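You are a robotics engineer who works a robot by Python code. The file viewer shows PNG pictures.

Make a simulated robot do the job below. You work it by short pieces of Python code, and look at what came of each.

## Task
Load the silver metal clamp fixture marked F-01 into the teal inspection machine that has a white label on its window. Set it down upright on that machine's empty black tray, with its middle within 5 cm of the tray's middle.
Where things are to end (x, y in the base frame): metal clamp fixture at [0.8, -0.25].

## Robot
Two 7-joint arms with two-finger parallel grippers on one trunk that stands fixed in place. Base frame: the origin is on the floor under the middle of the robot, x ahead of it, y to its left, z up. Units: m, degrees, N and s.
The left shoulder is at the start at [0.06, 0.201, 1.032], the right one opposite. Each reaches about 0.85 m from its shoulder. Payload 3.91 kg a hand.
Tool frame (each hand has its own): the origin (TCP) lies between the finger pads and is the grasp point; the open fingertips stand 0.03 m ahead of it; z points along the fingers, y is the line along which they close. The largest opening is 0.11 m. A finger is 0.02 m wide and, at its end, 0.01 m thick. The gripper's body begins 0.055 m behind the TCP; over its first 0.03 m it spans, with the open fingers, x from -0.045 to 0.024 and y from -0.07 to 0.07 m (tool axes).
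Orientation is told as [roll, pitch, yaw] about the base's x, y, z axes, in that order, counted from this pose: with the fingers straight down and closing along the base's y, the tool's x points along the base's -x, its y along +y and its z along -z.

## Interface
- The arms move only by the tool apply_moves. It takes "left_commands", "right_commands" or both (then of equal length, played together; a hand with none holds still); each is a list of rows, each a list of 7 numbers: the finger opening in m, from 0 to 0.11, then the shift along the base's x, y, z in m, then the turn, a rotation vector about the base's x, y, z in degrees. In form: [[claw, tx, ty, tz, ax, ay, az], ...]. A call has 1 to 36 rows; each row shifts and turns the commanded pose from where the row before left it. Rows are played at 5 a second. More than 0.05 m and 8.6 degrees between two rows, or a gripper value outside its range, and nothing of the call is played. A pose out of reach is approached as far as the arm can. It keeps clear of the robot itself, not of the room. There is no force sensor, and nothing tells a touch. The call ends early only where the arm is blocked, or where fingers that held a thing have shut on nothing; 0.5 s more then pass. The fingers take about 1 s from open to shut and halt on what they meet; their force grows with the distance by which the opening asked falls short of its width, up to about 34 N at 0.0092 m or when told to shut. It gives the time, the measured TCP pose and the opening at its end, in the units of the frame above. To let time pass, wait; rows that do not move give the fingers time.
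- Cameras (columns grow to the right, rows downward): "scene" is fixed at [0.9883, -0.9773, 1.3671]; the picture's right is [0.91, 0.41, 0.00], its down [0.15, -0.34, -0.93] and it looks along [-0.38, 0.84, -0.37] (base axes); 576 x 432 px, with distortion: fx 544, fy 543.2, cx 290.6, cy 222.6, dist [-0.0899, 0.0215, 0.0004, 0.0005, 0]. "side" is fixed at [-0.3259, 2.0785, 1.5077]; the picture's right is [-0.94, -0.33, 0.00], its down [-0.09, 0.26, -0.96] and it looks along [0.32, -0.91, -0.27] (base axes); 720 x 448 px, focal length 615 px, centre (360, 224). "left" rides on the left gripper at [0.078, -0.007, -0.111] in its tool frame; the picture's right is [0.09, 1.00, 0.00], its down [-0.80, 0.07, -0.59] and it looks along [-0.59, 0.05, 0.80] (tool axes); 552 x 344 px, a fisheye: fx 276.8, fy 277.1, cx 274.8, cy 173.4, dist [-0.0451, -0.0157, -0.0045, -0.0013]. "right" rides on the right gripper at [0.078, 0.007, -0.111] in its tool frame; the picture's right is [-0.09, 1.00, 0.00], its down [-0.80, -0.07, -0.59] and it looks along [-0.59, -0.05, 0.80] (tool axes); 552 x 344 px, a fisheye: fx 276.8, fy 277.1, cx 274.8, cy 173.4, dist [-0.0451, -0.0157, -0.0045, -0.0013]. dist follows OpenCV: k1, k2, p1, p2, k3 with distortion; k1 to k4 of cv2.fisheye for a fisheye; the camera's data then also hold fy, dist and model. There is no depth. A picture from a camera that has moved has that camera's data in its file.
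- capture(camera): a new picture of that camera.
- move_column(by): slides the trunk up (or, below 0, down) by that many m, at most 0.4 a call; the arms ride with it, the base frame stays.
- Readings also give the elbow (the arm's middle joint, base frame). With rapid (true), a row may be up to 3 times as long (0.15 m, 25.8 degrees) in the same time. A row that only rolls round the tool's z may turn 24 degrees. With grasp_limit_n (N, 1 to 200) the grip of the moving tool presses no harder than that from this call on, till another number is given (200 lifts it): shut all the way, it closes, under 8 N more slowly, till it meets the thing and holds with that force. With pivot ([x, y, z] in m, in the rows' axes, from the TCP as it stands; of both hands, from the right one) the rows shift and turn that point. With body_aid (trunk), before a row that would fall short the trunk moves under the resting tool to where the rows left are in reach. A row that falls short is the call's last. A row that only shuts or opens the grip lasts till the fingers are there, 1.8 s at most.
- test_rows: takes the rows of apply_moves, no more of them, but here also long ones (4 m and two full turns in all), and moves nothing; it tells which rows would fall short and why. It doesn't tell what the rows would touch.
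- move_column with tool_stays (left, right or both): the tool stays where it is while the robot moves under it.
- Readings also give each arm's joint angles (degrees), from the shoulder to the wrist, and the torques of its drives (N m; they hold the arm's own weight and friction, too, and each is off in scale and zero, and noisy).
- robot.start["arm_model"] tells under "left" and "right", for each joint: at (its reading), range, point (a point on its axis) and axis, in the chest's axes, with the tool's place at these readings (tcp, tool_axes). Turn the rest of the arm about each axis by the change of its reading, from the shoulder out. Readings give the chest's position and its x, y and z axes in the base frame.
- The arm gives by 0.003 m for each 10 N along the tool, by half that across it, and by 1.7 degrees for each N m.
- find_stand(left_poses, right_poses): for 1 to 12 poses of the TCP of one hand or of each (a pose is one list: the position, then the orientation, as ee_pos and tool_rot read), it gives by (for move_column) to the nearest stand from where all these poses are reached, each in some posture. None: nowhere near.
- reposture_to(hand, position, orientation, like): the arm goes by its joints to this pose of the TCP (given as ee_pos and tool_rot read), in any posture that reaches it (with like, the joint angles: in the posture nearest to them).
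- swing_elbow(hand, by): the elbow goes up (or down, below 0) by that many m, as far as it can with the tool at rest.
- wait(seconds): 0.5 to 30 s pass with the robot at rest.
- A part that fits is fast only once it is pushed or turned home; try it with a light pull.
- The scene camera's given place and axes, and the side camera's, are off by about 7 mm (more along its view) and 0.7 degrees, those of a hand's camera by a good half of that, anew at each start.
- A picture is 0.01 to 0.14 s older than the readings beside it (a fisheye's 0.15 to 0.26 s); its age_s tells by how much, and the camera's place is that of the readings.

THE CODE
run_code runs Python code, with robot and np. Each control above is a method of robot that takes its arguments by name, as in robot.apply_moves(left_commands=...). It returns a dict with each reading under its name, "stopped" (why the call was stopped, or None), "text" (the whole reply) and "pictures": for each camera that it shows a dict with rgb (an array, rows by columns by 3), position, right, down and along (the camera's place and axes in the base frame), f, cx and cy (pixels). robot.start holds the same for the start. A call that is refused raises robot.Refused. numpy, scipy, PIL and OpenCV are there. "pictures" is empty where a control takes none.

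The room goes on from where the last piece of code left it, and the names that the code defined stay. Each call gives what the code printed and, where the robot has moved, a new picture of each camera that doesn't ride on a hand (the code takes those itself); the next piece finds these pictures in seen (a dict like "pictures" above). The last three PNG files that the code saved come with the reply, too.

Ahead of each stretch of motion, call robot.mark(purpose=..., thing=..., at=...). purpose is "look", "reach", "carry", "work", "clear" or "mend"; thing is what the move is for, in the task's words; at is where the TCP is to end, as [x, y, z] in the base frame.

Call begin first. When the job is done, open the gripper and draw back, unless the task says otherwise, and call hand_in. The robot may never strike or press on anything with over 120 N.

Request:
begin()

```text
The code runs in /workdir/runs/start0.
time: 0.0
left_ee_pos: [0.365, 0.3625, 1.1645]
left_tool_rot: [0.0, 0.1, 0.1]
left_grip_width: 0.11
left_joint angles: [4.5, -0.9, -2.0, 84.3, -20.0, 93.9, -8.4]
left_joint torques: [-2.22, -6.27, 2.05, -6.32, -0.06, 0.07, 0.04]
left_elbow: [0.0561, 0.3182, 1.3463]
right_ee_pos: [0.3768, 0.009, 1.1665]
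right_tool_rot: [-0.1, 0.1, -0.2]
right_grip_width: 0.1097
right_joint angles: [-43.0, 24.2, 2.6, 77.1, -15.0, 93.2, 46.6]
right_joint torques: [-2.76, -8.16, 1.36, -7.07, -0.02, -0.06, 0.02]
right_elbow: [0.162, -0.2189, 1.3542]
trunk travel left (down, up): [-0.476, 0.114]
chest position: [0.001, 0.0017, 1.03]
chest axes: [[1.0, -0.0002, -0.0013], [0.0002, 1.0, -0.0008], [0.0013, 0.0008, 1.0]]
at 0 s; pictures: scene, side
```

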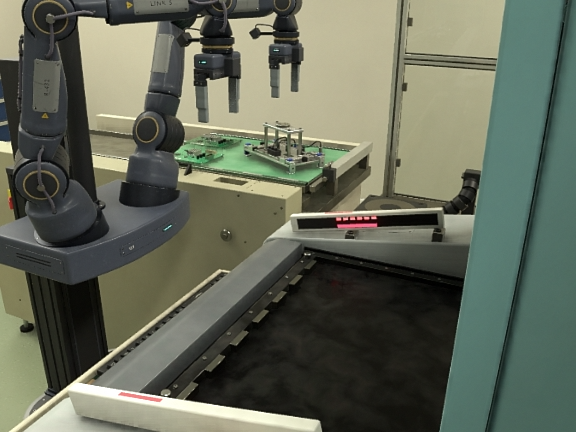

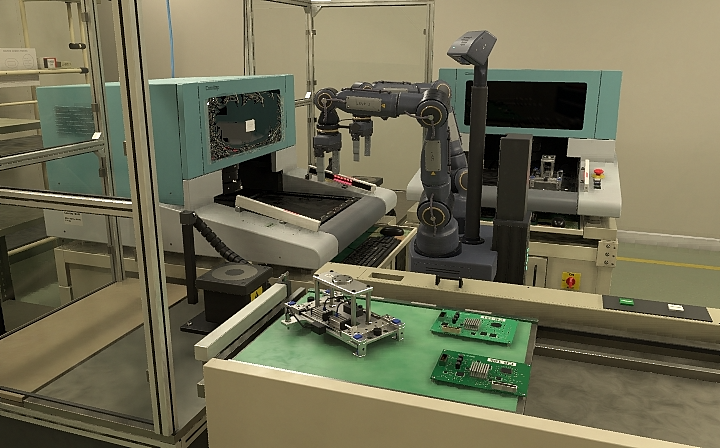

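```python
from PIL import Image
import cv2
print(robot.start.keys())
print(robot.start['arm_model'])
P={}
for c in ['scene','side','left','right']:
    r=robot.capture(camera=c)
    P[c]=r['pictures'][c]
    print(c,{k:v for k,v in P[c].items() if k!='rgb'})
def save(img,name,box=None,s=2):
    im=Image.fromarray(img)
    if box: im=im.crop(box)
    im=im.resize((int(im.width*s),int(im.height*s)),Image.LANCZOS); im.save(name)
save(P['side']['rgb'],'side.png',None,2)
save(P['left']['rgb'],'left.png',None,2)
save(P['right']['rgb'],'right.png',None,2)
```

```text
dict_keys(['stopped', 'text', 'time', 'left_ee_pos', 'left_tool_rot', 'left_grip_width', 'left_joint angles', 'left_joint torques', 'left_elbow', 'right_ee_pos', 'right_tool_rot', 'right_grip_width', 'right_joint angles', 'right_joint torques', 'right_elbow', 'trunk travel left (down, up)', 'chest position', 'chest axes', 'pictures', 'arm_model'])
{'left': {'at': [4.48, -0.86, -2.05, 84.34, -20.0, 93.88, -8.37], 'range': [[-129.0, 129.0], [-84.0, 118.0], [-147.0, 147.0], [2.0, 152.0], [-164.0, 164.0], [-115.0, 115.0], [-172.0, 172.0]], 'point': [[0.0589, 0.1455, -0.1508], [0.0587, 0.2006, 0.0005], [0.0571, 0.2352, 0.0958], [0.0533, 0.3159, 0.3182], [0.1518, 0.3303, 0.3251], [0.3612, 0.3611, 0.3398], [0.3613, 0.3612, 0.2698]], 'axis': [[-0.0012, 0.3422, 0.9397], [-0.0777, 0.9368, -0.3412], [0.0161, -0.341, -0.9399], [-0.1132, 0.9334, -0.3406], [-0.987, -0.145, -0.0692], [-0.1454, 0.9894, 0.0006], [-0.0015, -0.0008, 1.0]], 'slides': [False, False, False, False, False, False, False], 'tcp': [0.3615, 0.3613, 0.1348], 'tool_axes': [[-1.0, 0.0002, -0.0015], [0.0002, 1.0, 0.0008], [0.0015, 0.0008, -1.0]]}, 'right': {'at': [-43.0, 24.21, 2.56, 77.06, -14.96, 93.24, 46.58], 'range': [[-129.0, 129.0], [-84.0, 118.0], [-147.0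, 147.0], [2.0, 152.0], [-164.0, 164.0], [-115.0, 115.0], [-172.0, 172.0]], 'point': [[0.0589, -0.1469, -0.151], [0.0587, -0.2022, 0.0001], [0.089, -0.2074, 0.0968], [0.1597, -0.2194, 0.3223], [0.2282, -0.147, 0.3281], [0.374, 0.0067, 0.3404], [0.3741, 0.0068, 0.2704]], 'axis': [[0.0012, 0.3436, -0.9391], [-0.6824, 0.6868, 0.2505], [0.2987, -0.0507, 0.953], [-0.7114, 0.6538, 0.2578], [0.6869, 0.7245, 0.0583], [-0.7257, 0.688, 0.0], [0.0012, 0.0013, -1.0]], 'slides': [False, False, False, False, False, False, False], 'tcp': [0.3742, 0.0069, 0.1354], 'tool_axes': [[-1.0, 0.001, -0.0012], [0.001, 1.0, 0.0013], [0.0012, 0.0013, -1.0]]}}
scene {'position': array([ 0.9883, -0.9773,  1.3671]), 'right': array([0.9099, 0.4147, 0.    ]), 'down': array([ 0.1548, -0.3396, -0.9278]), 'along': array([-0.3848,  0.8442, -0.3732]), 'f': 544.0, 'cx': 290.6, 'cy': 222.6, 'fy': 543.2, 'dist': array([-0.0899,  0.0215,  0.0004,  0.0005,  0.    ]), 'model': 'radial', 'age_s': 0.039}
side {'position': array([-0.3259,  2.0785,  1.5077]), 'right': array([-0.9445, -0.3284,  0.    ]), 'down': array([-0.0896,  0.2577, -0.9621]), 'along': array([ 0.316 , -0.9087, -0.2728]), 'f': 615.4, 'cx': 360.0, 'cy': 224.0, 'age_s': 0.041}
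left {'position': array([0.2862, 0.3569, 1.2767]), 'right': array([-0.0873,  0.9962, -0.001 ]), 'down': array([0.8018, 0.0709, 0.5933]), 'along': array([ 0.5912,  0.0511, -0.8049]), 'f': 276.8, 'cx': 274.8, 'cy': 173.4, 'fy': 277.1, 'dist': array([-0.0451, -0.0157, -0.0045, -0.0013]), 'model': 'fisheye', 'age_s': 0.178}
right {'position': array([0.3005, 0.0143, 1.2763]), 'right': array([0.0895, 0.996 , 0.    ]), 'down': array([ 0.8018, -0.072 ,  0.5933]), 'along': array([ 0.5909, -0.0531, -0.8051]), 'f': 276.8, 'cx': 274.8, 'cy': 173.4, 'fy': 277.1, 'dist': array([-0.0451, -0.0157, -0.0045, -0.0013]), 'model': 'fisheye', 'age_s': 0.24}
at 0 s; pictures: side.png, left.png, right.png
```

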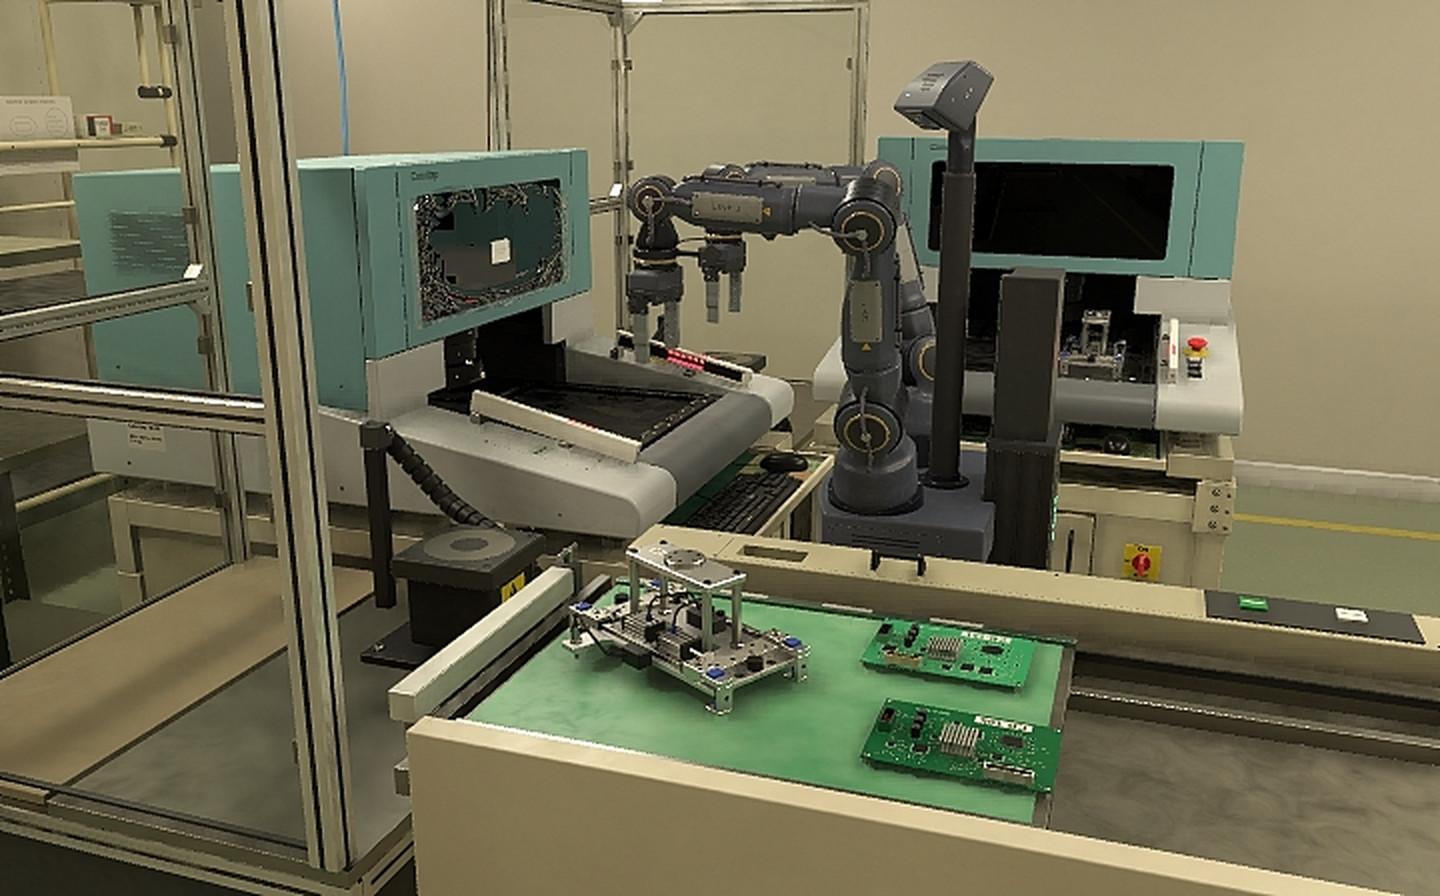

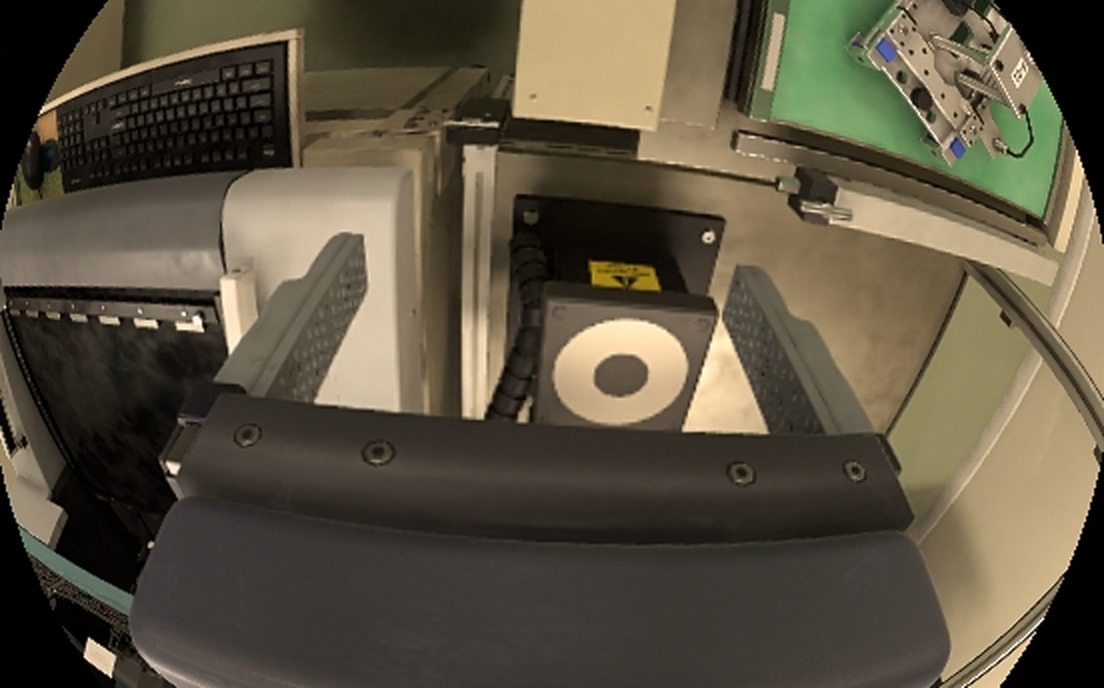

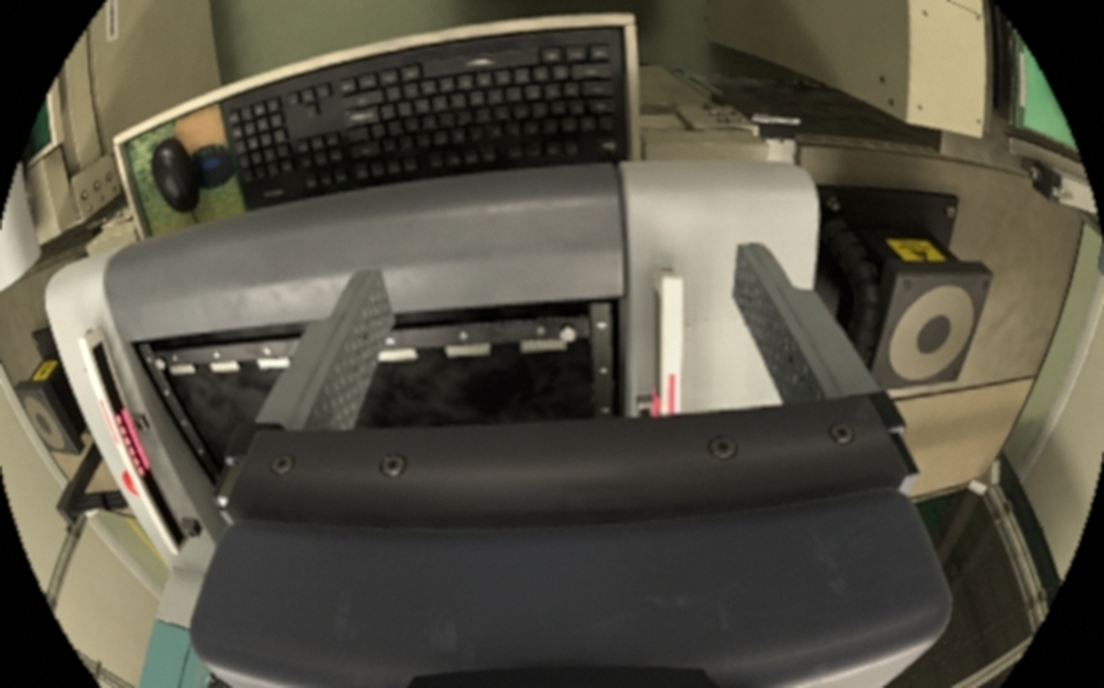

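```python
save(P['side']['rgb'],'a.png',(270,255,420,370),8)
save(P['scene']['rgb'],'b.png',(230,105,350,195),10)
save(P['left']['rgb'],'c.png',(410,0,540,110),8)
```

```text
at 0 s; pictures: a.png, b.png, c.png
```

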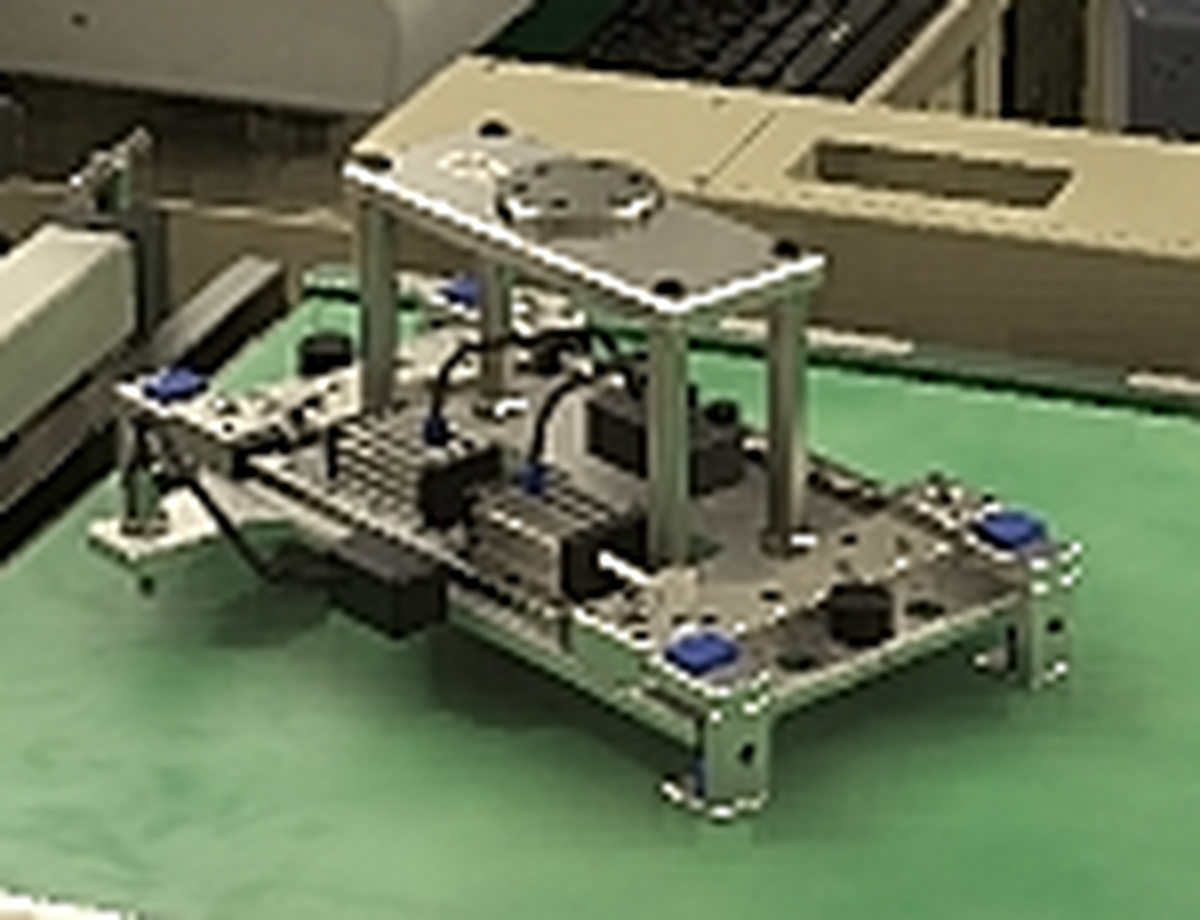

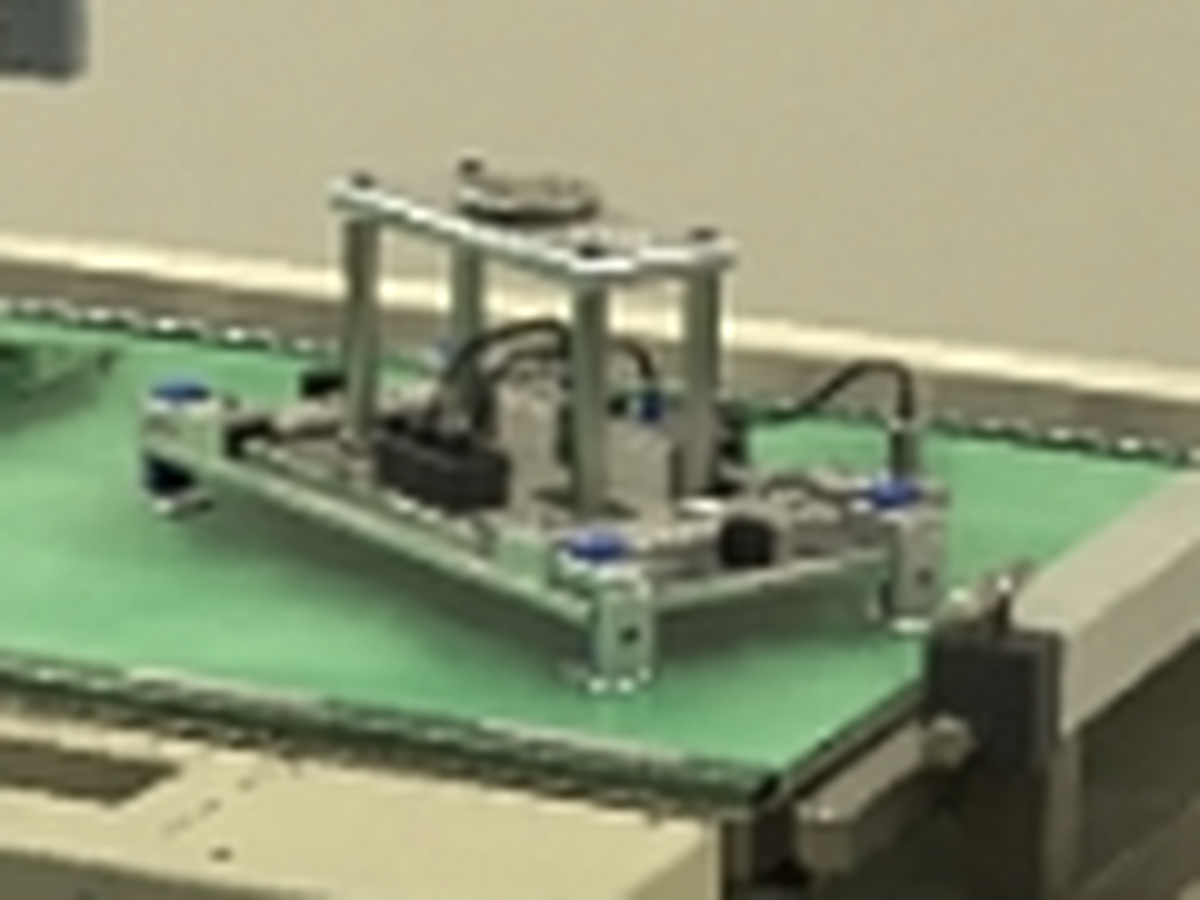

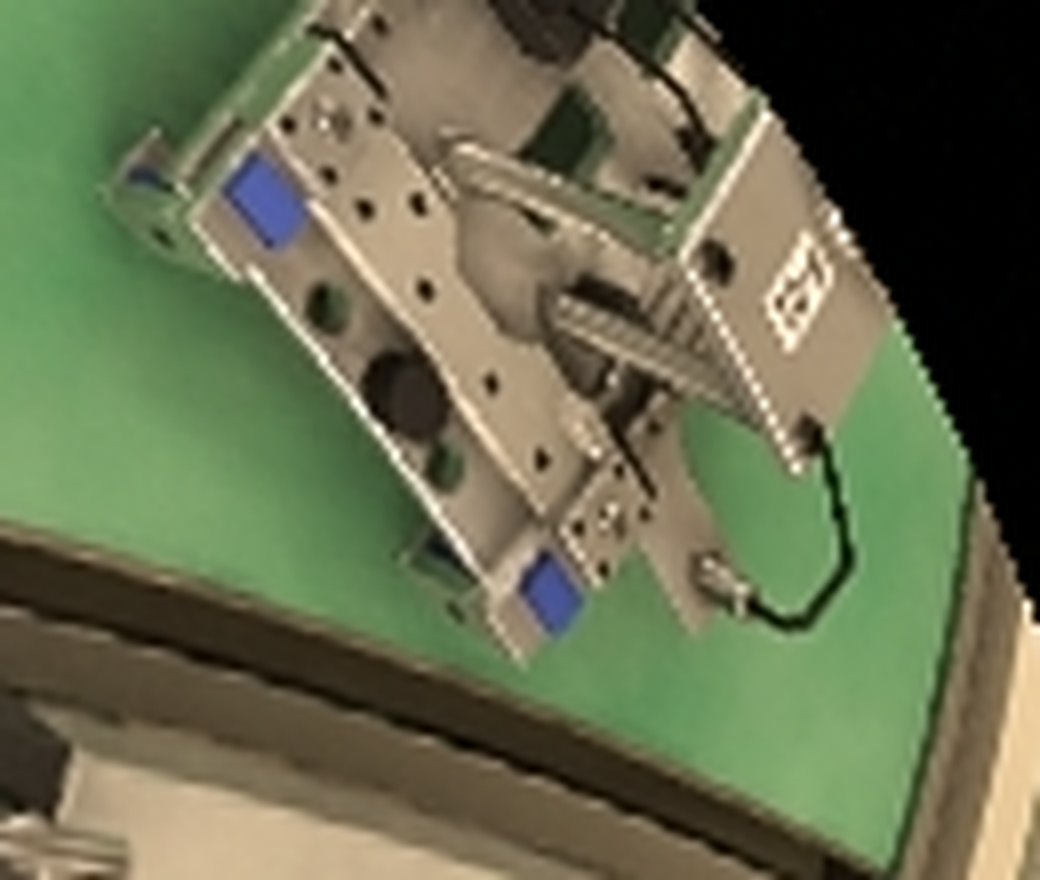

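```python
def ray(p,uv):
    uv=np.array(uv,float).reshape(1,1,2)
    K=np.array([[p['f'],0,p['cx']],[0,p.get('fy',p['f']),p['cy']],[0,0,1]])
    if p.get('model')=='fisheye': n=cv2.fisheye.undistortPoints(uv,K,np.array(p['dist'],float)).ravel()
    elif 'dist' in p: n=cv2.undistortPoints(uv,K,np.array(p['dist'],float)).ravel()
    else: n=np.array([(uv[0,0,0]-p['cx'])/p['f'],(uv[0,0,1]-p['cy'])/p['f']])
    d=n[0]*np.array(p['right'])+n[1]*np.array(p['down'])+np.array(p['along'])
    return np.array(p['position']),d/np.linalg.norm(d)
def proj(p,X):
    X=np.atleast_2d(np.array(X,float))-p['position']
    c=np.stack([X@p['right'],X@p['down'],X@p['along']],1)
    K=np.array([[p['f'],0,p['cx']],[0,p.get('fy',p['f']),p['cy']],[0,0,1]])
    if p.get('model')=='fisheye': uv=cv2.fisheye.projectPoints(c[None],np.zeros(3),np.zeros(3),K,np.array(p['dist'],float))[0]
    else: uv=cv2.projectPoints(c,np.zeros(3),np.zeros(3),K,np.array(p.get('dist',np.zeros(5)),float))[0]
    return uv.reshape(-1,2)
def tri(obs):
    A=np.zeros((3,3));b=np.zeros(3)
    for p,uv in obs:
        o,d=ray(p,uv);M=np.eye(3)-np.outer(d,d);A+=M;b+=M@o
    X=np.linalg.solve(A,b)
    return X.round(4),[np.round(proj(p,X)[0]-uv,1) for p,uv in obs]
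def onz(p,uv,z):
    o,d=ray(p,uv);return (o+d*(z-o[2])/d[2]).round(4)
def cr(x0,y0,s): return lambda u,v:(x0+u/s-0.5,y0+v/s-0.5)
sd=cr(270,255,8);sc=cr(230,105,10);lf=cr(410,0,8)
S,C,L,R=P['side'],P['scene'],P['left'],P['right']
print('A',tri([(S,sd(372,162)),(C,sc(704,236)),(L,lf(805,436))]))
print('B',tri([(S,sd(493,129)),(C,sc(591,250)),(L,lf(714,262))]))
print('A2',tri([(S,sd(372,162)),(C,sc(704,236))]))
print('B2',tri([(S,sd(493,129)),(C,sc(591,250))]))
print('C',tri([(S,sd(787,249)),(C,sc(363,180))]))
print('D',tri([(S,sd(669,290)),(C,sc(470,166))]))
print('blueA',tri([(S,sd(176,383)),(C,sc(890,491)),(L,lf(551,592))]))
print('blueB',tri([(S,sd(465,291)),(C,sc(595,545)),(L,lf(265,200))]))
print('blueC',tri([(S,sd(1010,528)),(C,sc(180,391))]))
print('blueD',tri([(S,sd(702,651)),(C,sc(445,352))]))
print('footC',tri([(S,sd(1040,680)),(C,sc(160,512))]))
save(P['scene']['rgb'],'b.png',None,2.5)
save(P['side']['rgb'],'a.png',(170,60,420,280),5)
save(P['side']['rgb'],'c.png',(490,120,630,230),7)
```

```text
A (array([0.2518, 0.7316, 0.9638]), [array([ 3.1, -1.5]), array([1.8, 2.1]), array([2.1, 1.6])])
B (array([0.2279, 0.69  , 0.9644]), [array([ 2.8, -1.9]), array([1.9, 2.3]), array([2.3, 1.2])])
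A2 (array([0.2449, 0.7492, 0.9671]), [array([ 2.9, -0.1]), array([ 2.1, -0. ])])
B2 (array([0.2205, 0.7083, 0.9674]), [array([ 2.9, -0.3]), array([2.1, 0.2])])
C (array([0.0996, 0.774 , 0.9682]), [array([ 3.2, -0.9]), array([2.1, 0.5])])
D (array([0.1217, 0.817 , 0.9679]), [array([ 3.2, -0.7]), array([2.1, 0.4])])
blueA (array([0.32  , 0.7376, 0.8805]), [array([ 3. , -1.1]), array([1.8, 1.6]), array([1.9, 1.1])])
blueB (array([0.2603, 0.6282, 0.8804]), [array([ 3.9, -1.7]), array([2.6, 2. ]), array([2.3, 1.3])])
blueC (array([0.0306, 0.7617, 0.8843]), [array([ 4.1, -1.4]), array([2.7, 0.9])])
blueD (array([0.089 , 0.8696, 0.883 ]), [array([ 5., -1.]), array([3. , 0.5])])
footC (array([0.0199, 0.7631, 0.8365]), [array([ 4.1, -1.4]), array([2.7, 0.8])])
at 0 s; pictures: b.png, a.png, c.png
```

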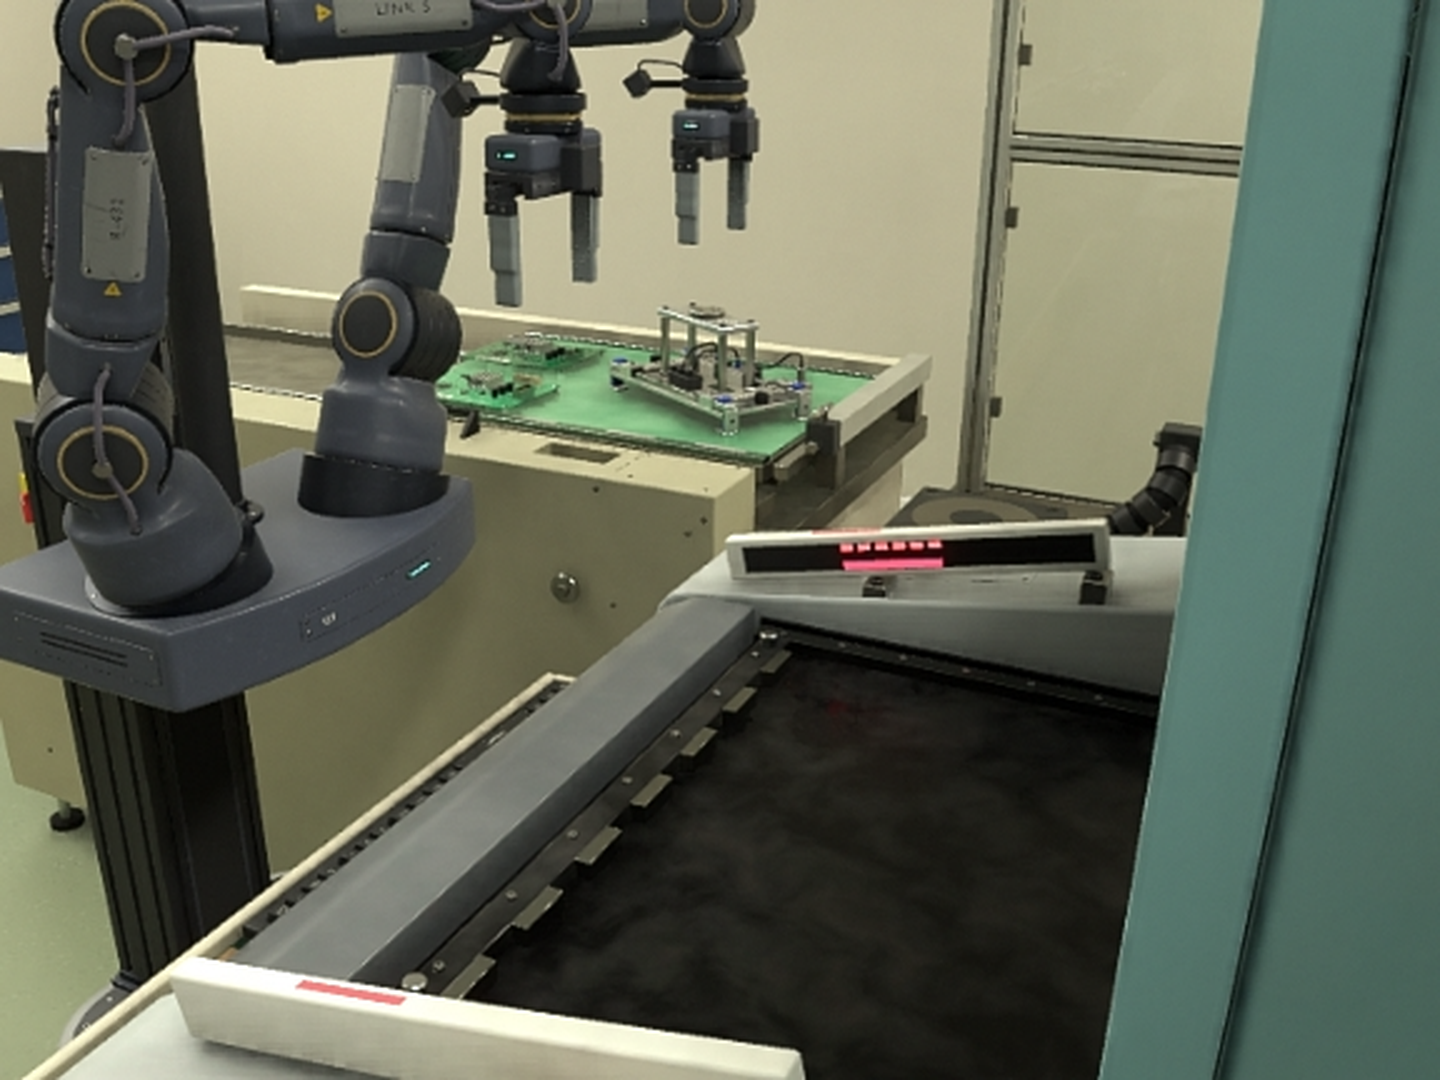

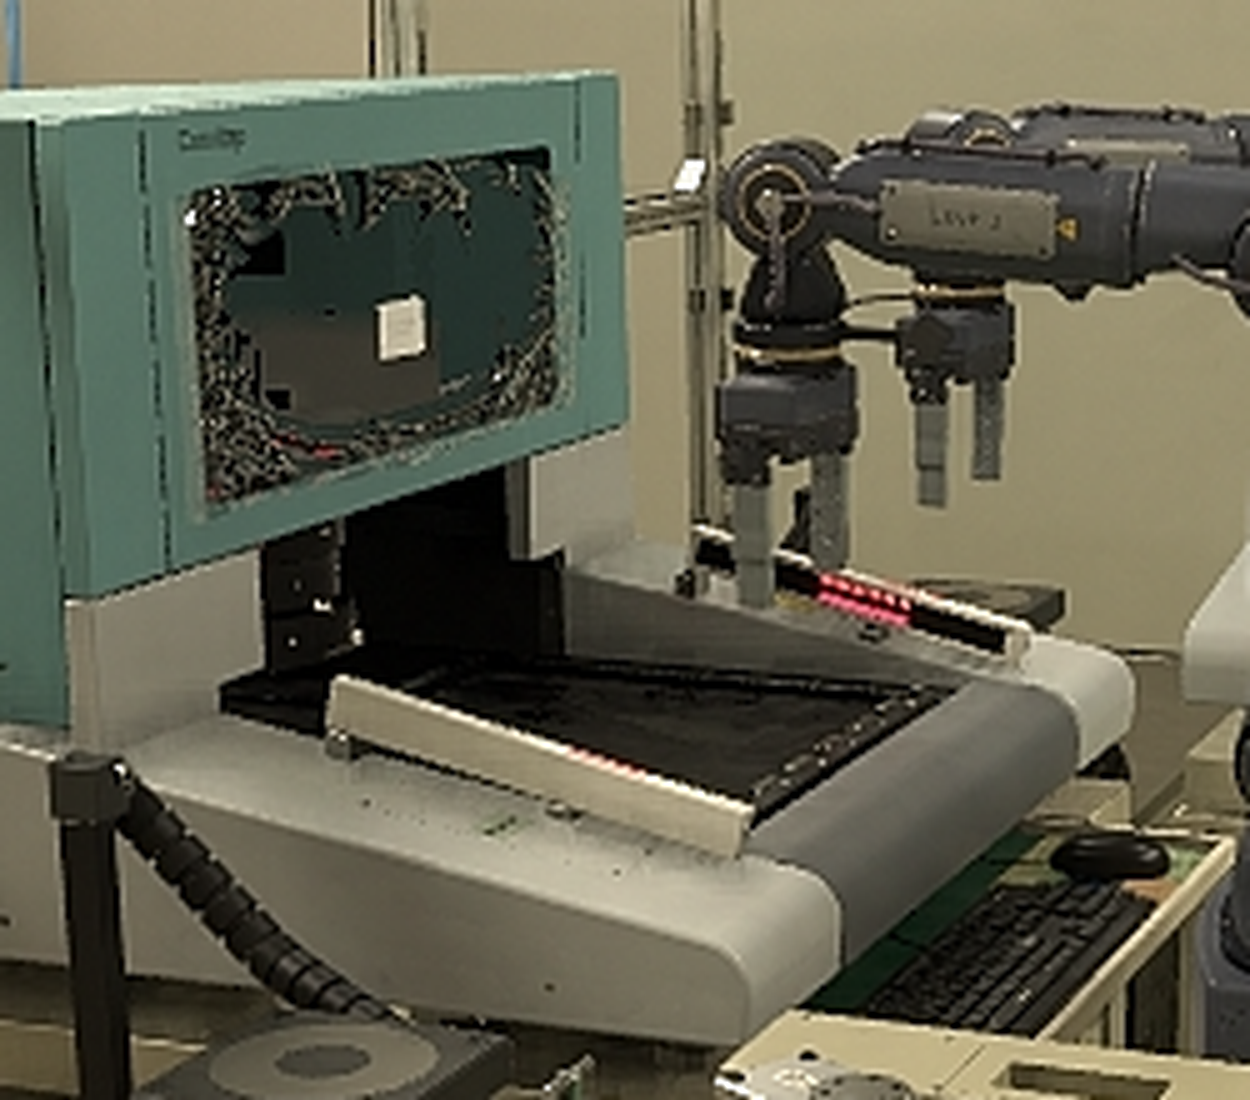

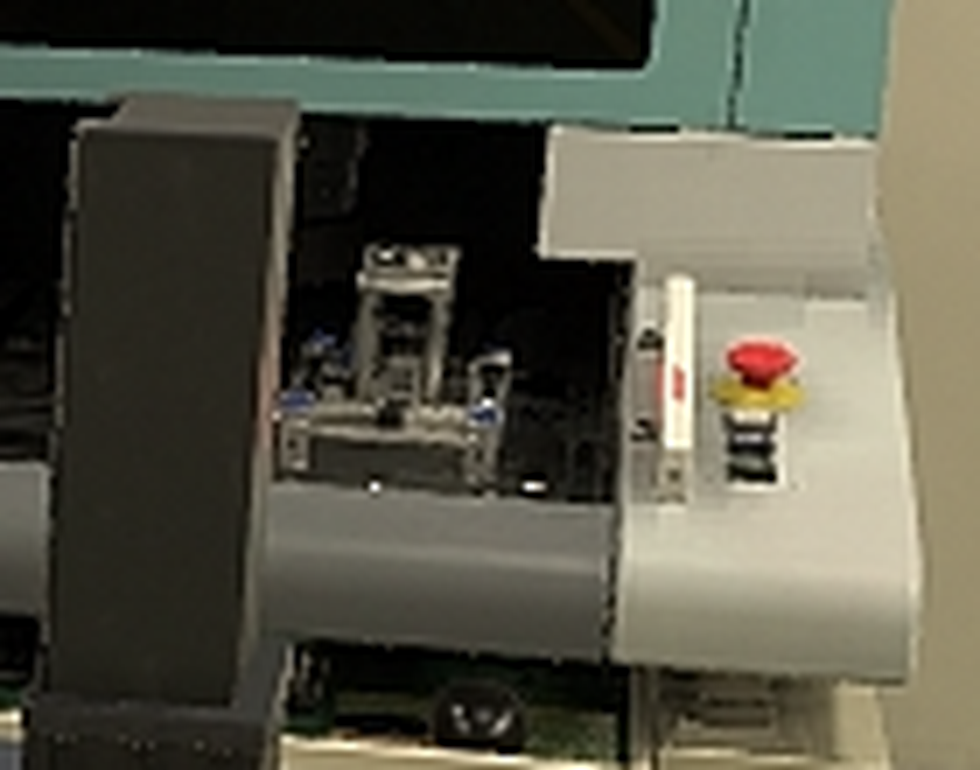

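```python
from PIL import ImageDraw
def overlay(p,pts,name,box=None,s=2,lines=None):
    im=Image.fromarray(p['rgb']); x0=y0=0
    if box: im=im.crop(box); x0,y0=box[:2]
    im=im.resize((int(im.width*s),int(im.height*s)),Image.LANCZOS); d=ImageDraw.Draw(im)
    f=lambda uv:((uv[0]+.5-x0)*s,(uv[1]+.5-y0)*s)
    if len(pts):
        for uv in proj(p,pts):
            u,v=f(uv); d.ellipse([u-3,v-3,u+3,v+3],outline='red',fill='red')
    for ln in (lines or []):
        ln=np.array(ln,float); q=np.concatenate([np.linspace(ln[i],ln[i+1],15) for i in range(len(ln)-1)])
        d.line([f(uv) for uv in proj(p,q)],fill='yellow',width=1)
    im.save(name)
tips=[[0.365,0.3625+0.06,1.1345],[0.365,0.3625-0.06,1.1345],[0.3768,0.069,1.1365],[0.3768,-0.051,1.1365]]
overlay(S,tips,'a.png',(300,115,390,195),10)
overlay(C,tips,'b.png',(180,40,320,135),8)
def gam(img,g=0.55): return (255*(img/255.)**g).astype(np.uint8)
save(gam(R['rgb']),'c.png',(0,60,420,344),3.5)
```

```text
at 0 s; pictures: a.png, b.png, c.png
```

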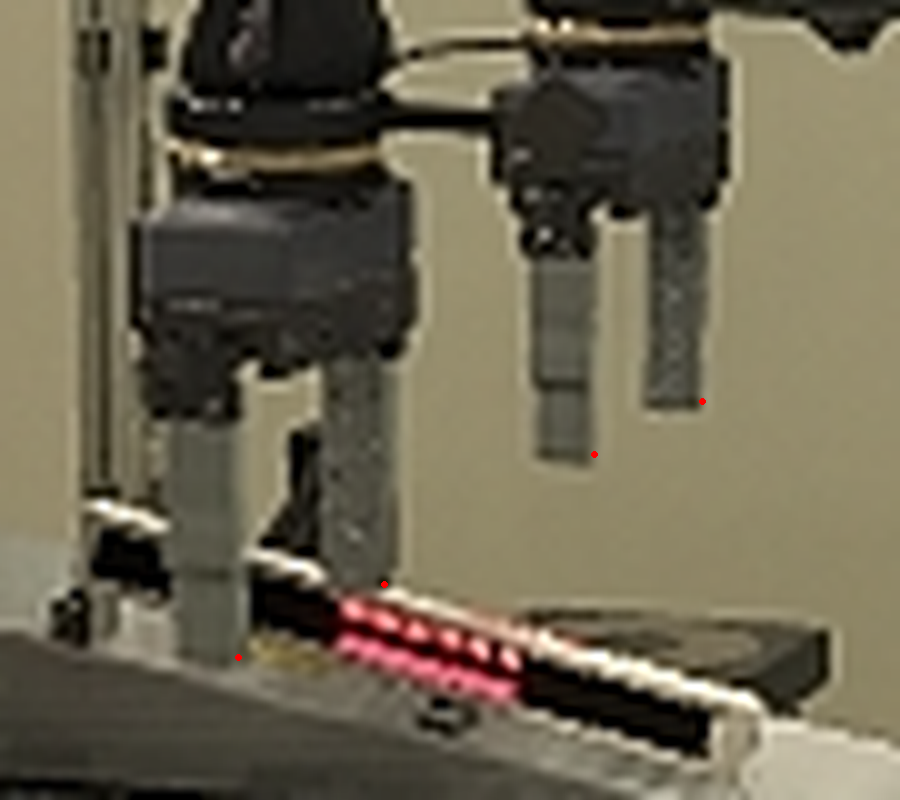

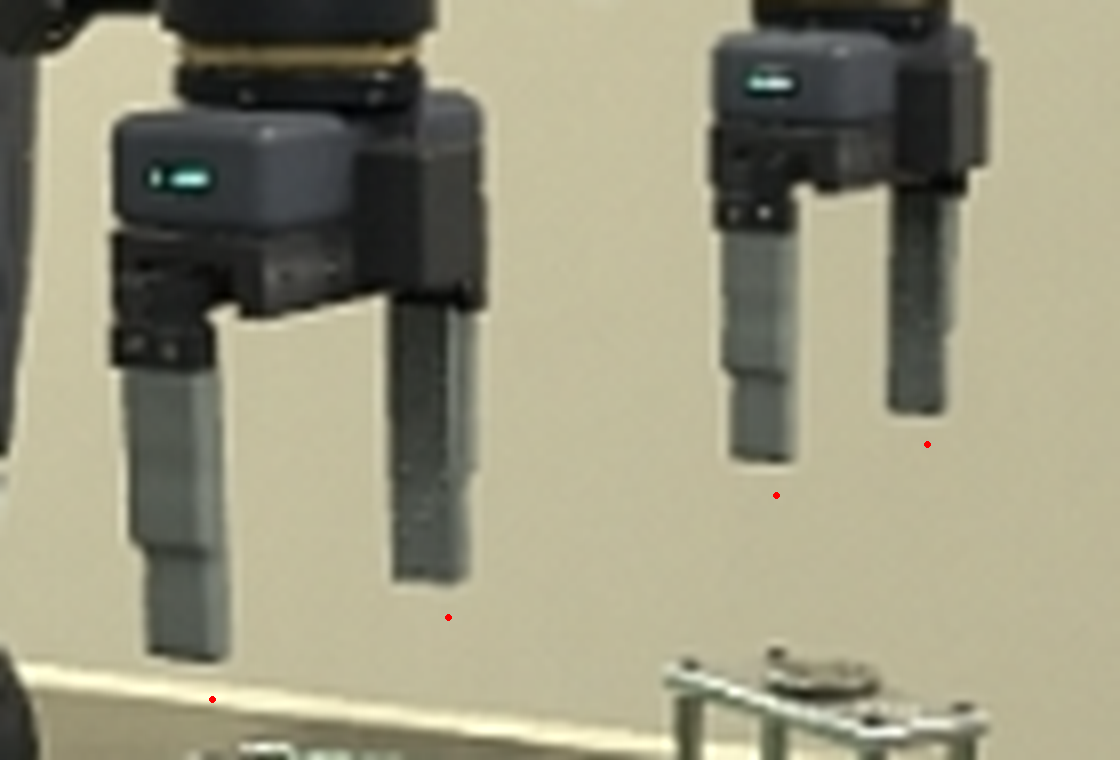

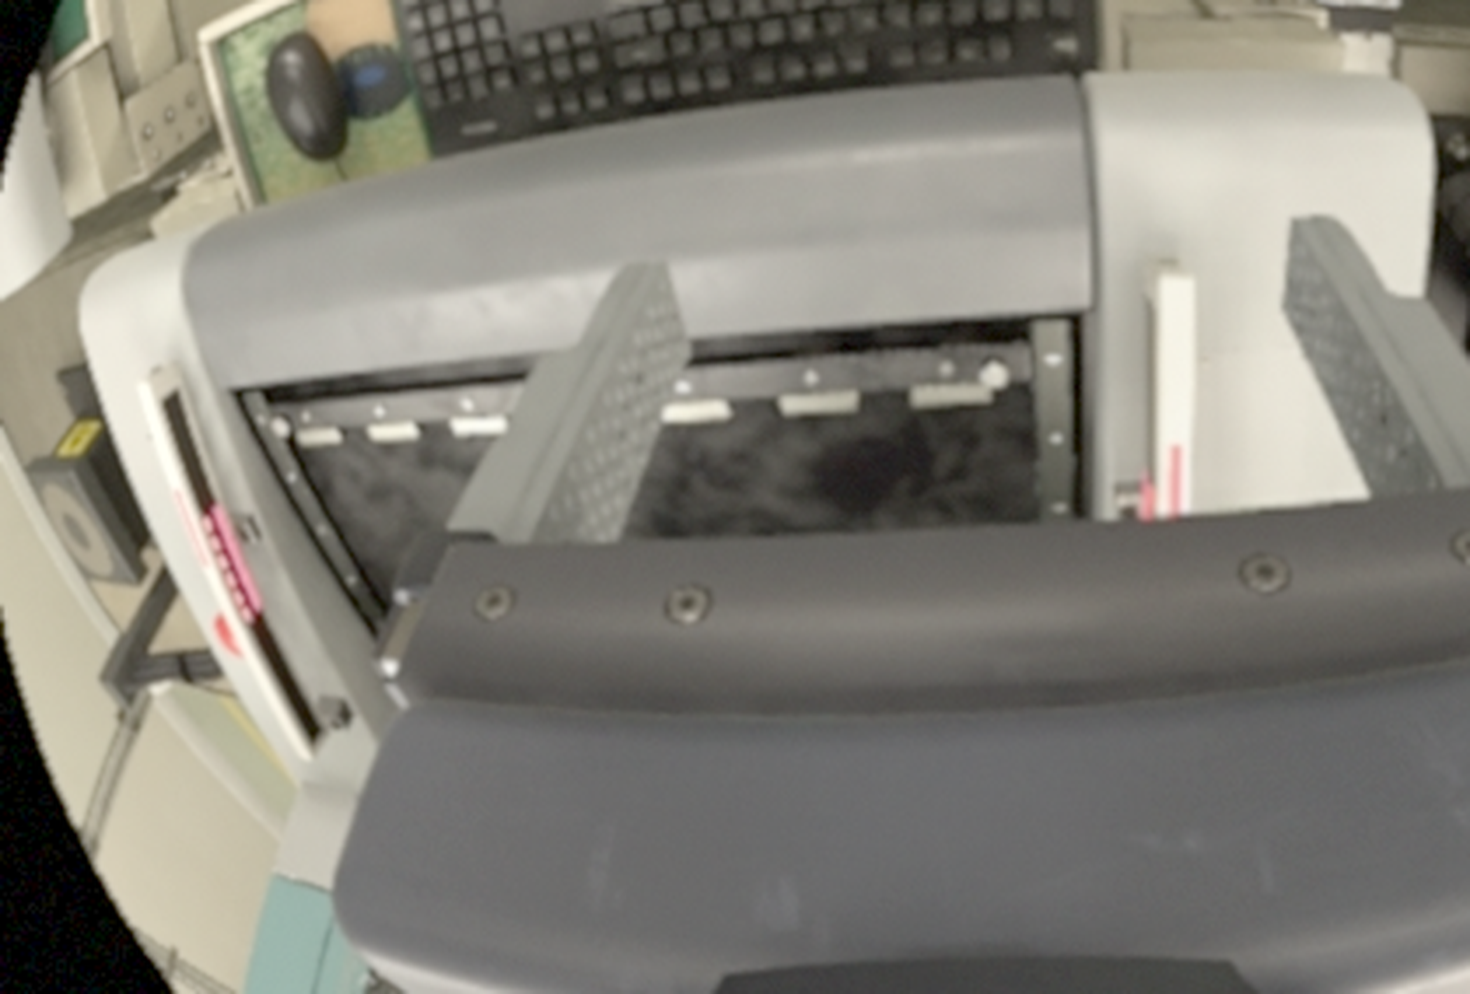

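```python
save(gam(L['rgb']),'a.png',(0,110,160,344),5)
save(gam(S['rgb'],0.5),'b.png',(200,140,400,245),7)
save(gam(C['rgb'],0.6),'c.png',(260,195,480,310),6)
```

```text
at 0 s; pictures: a.png, b.png, c.png
```

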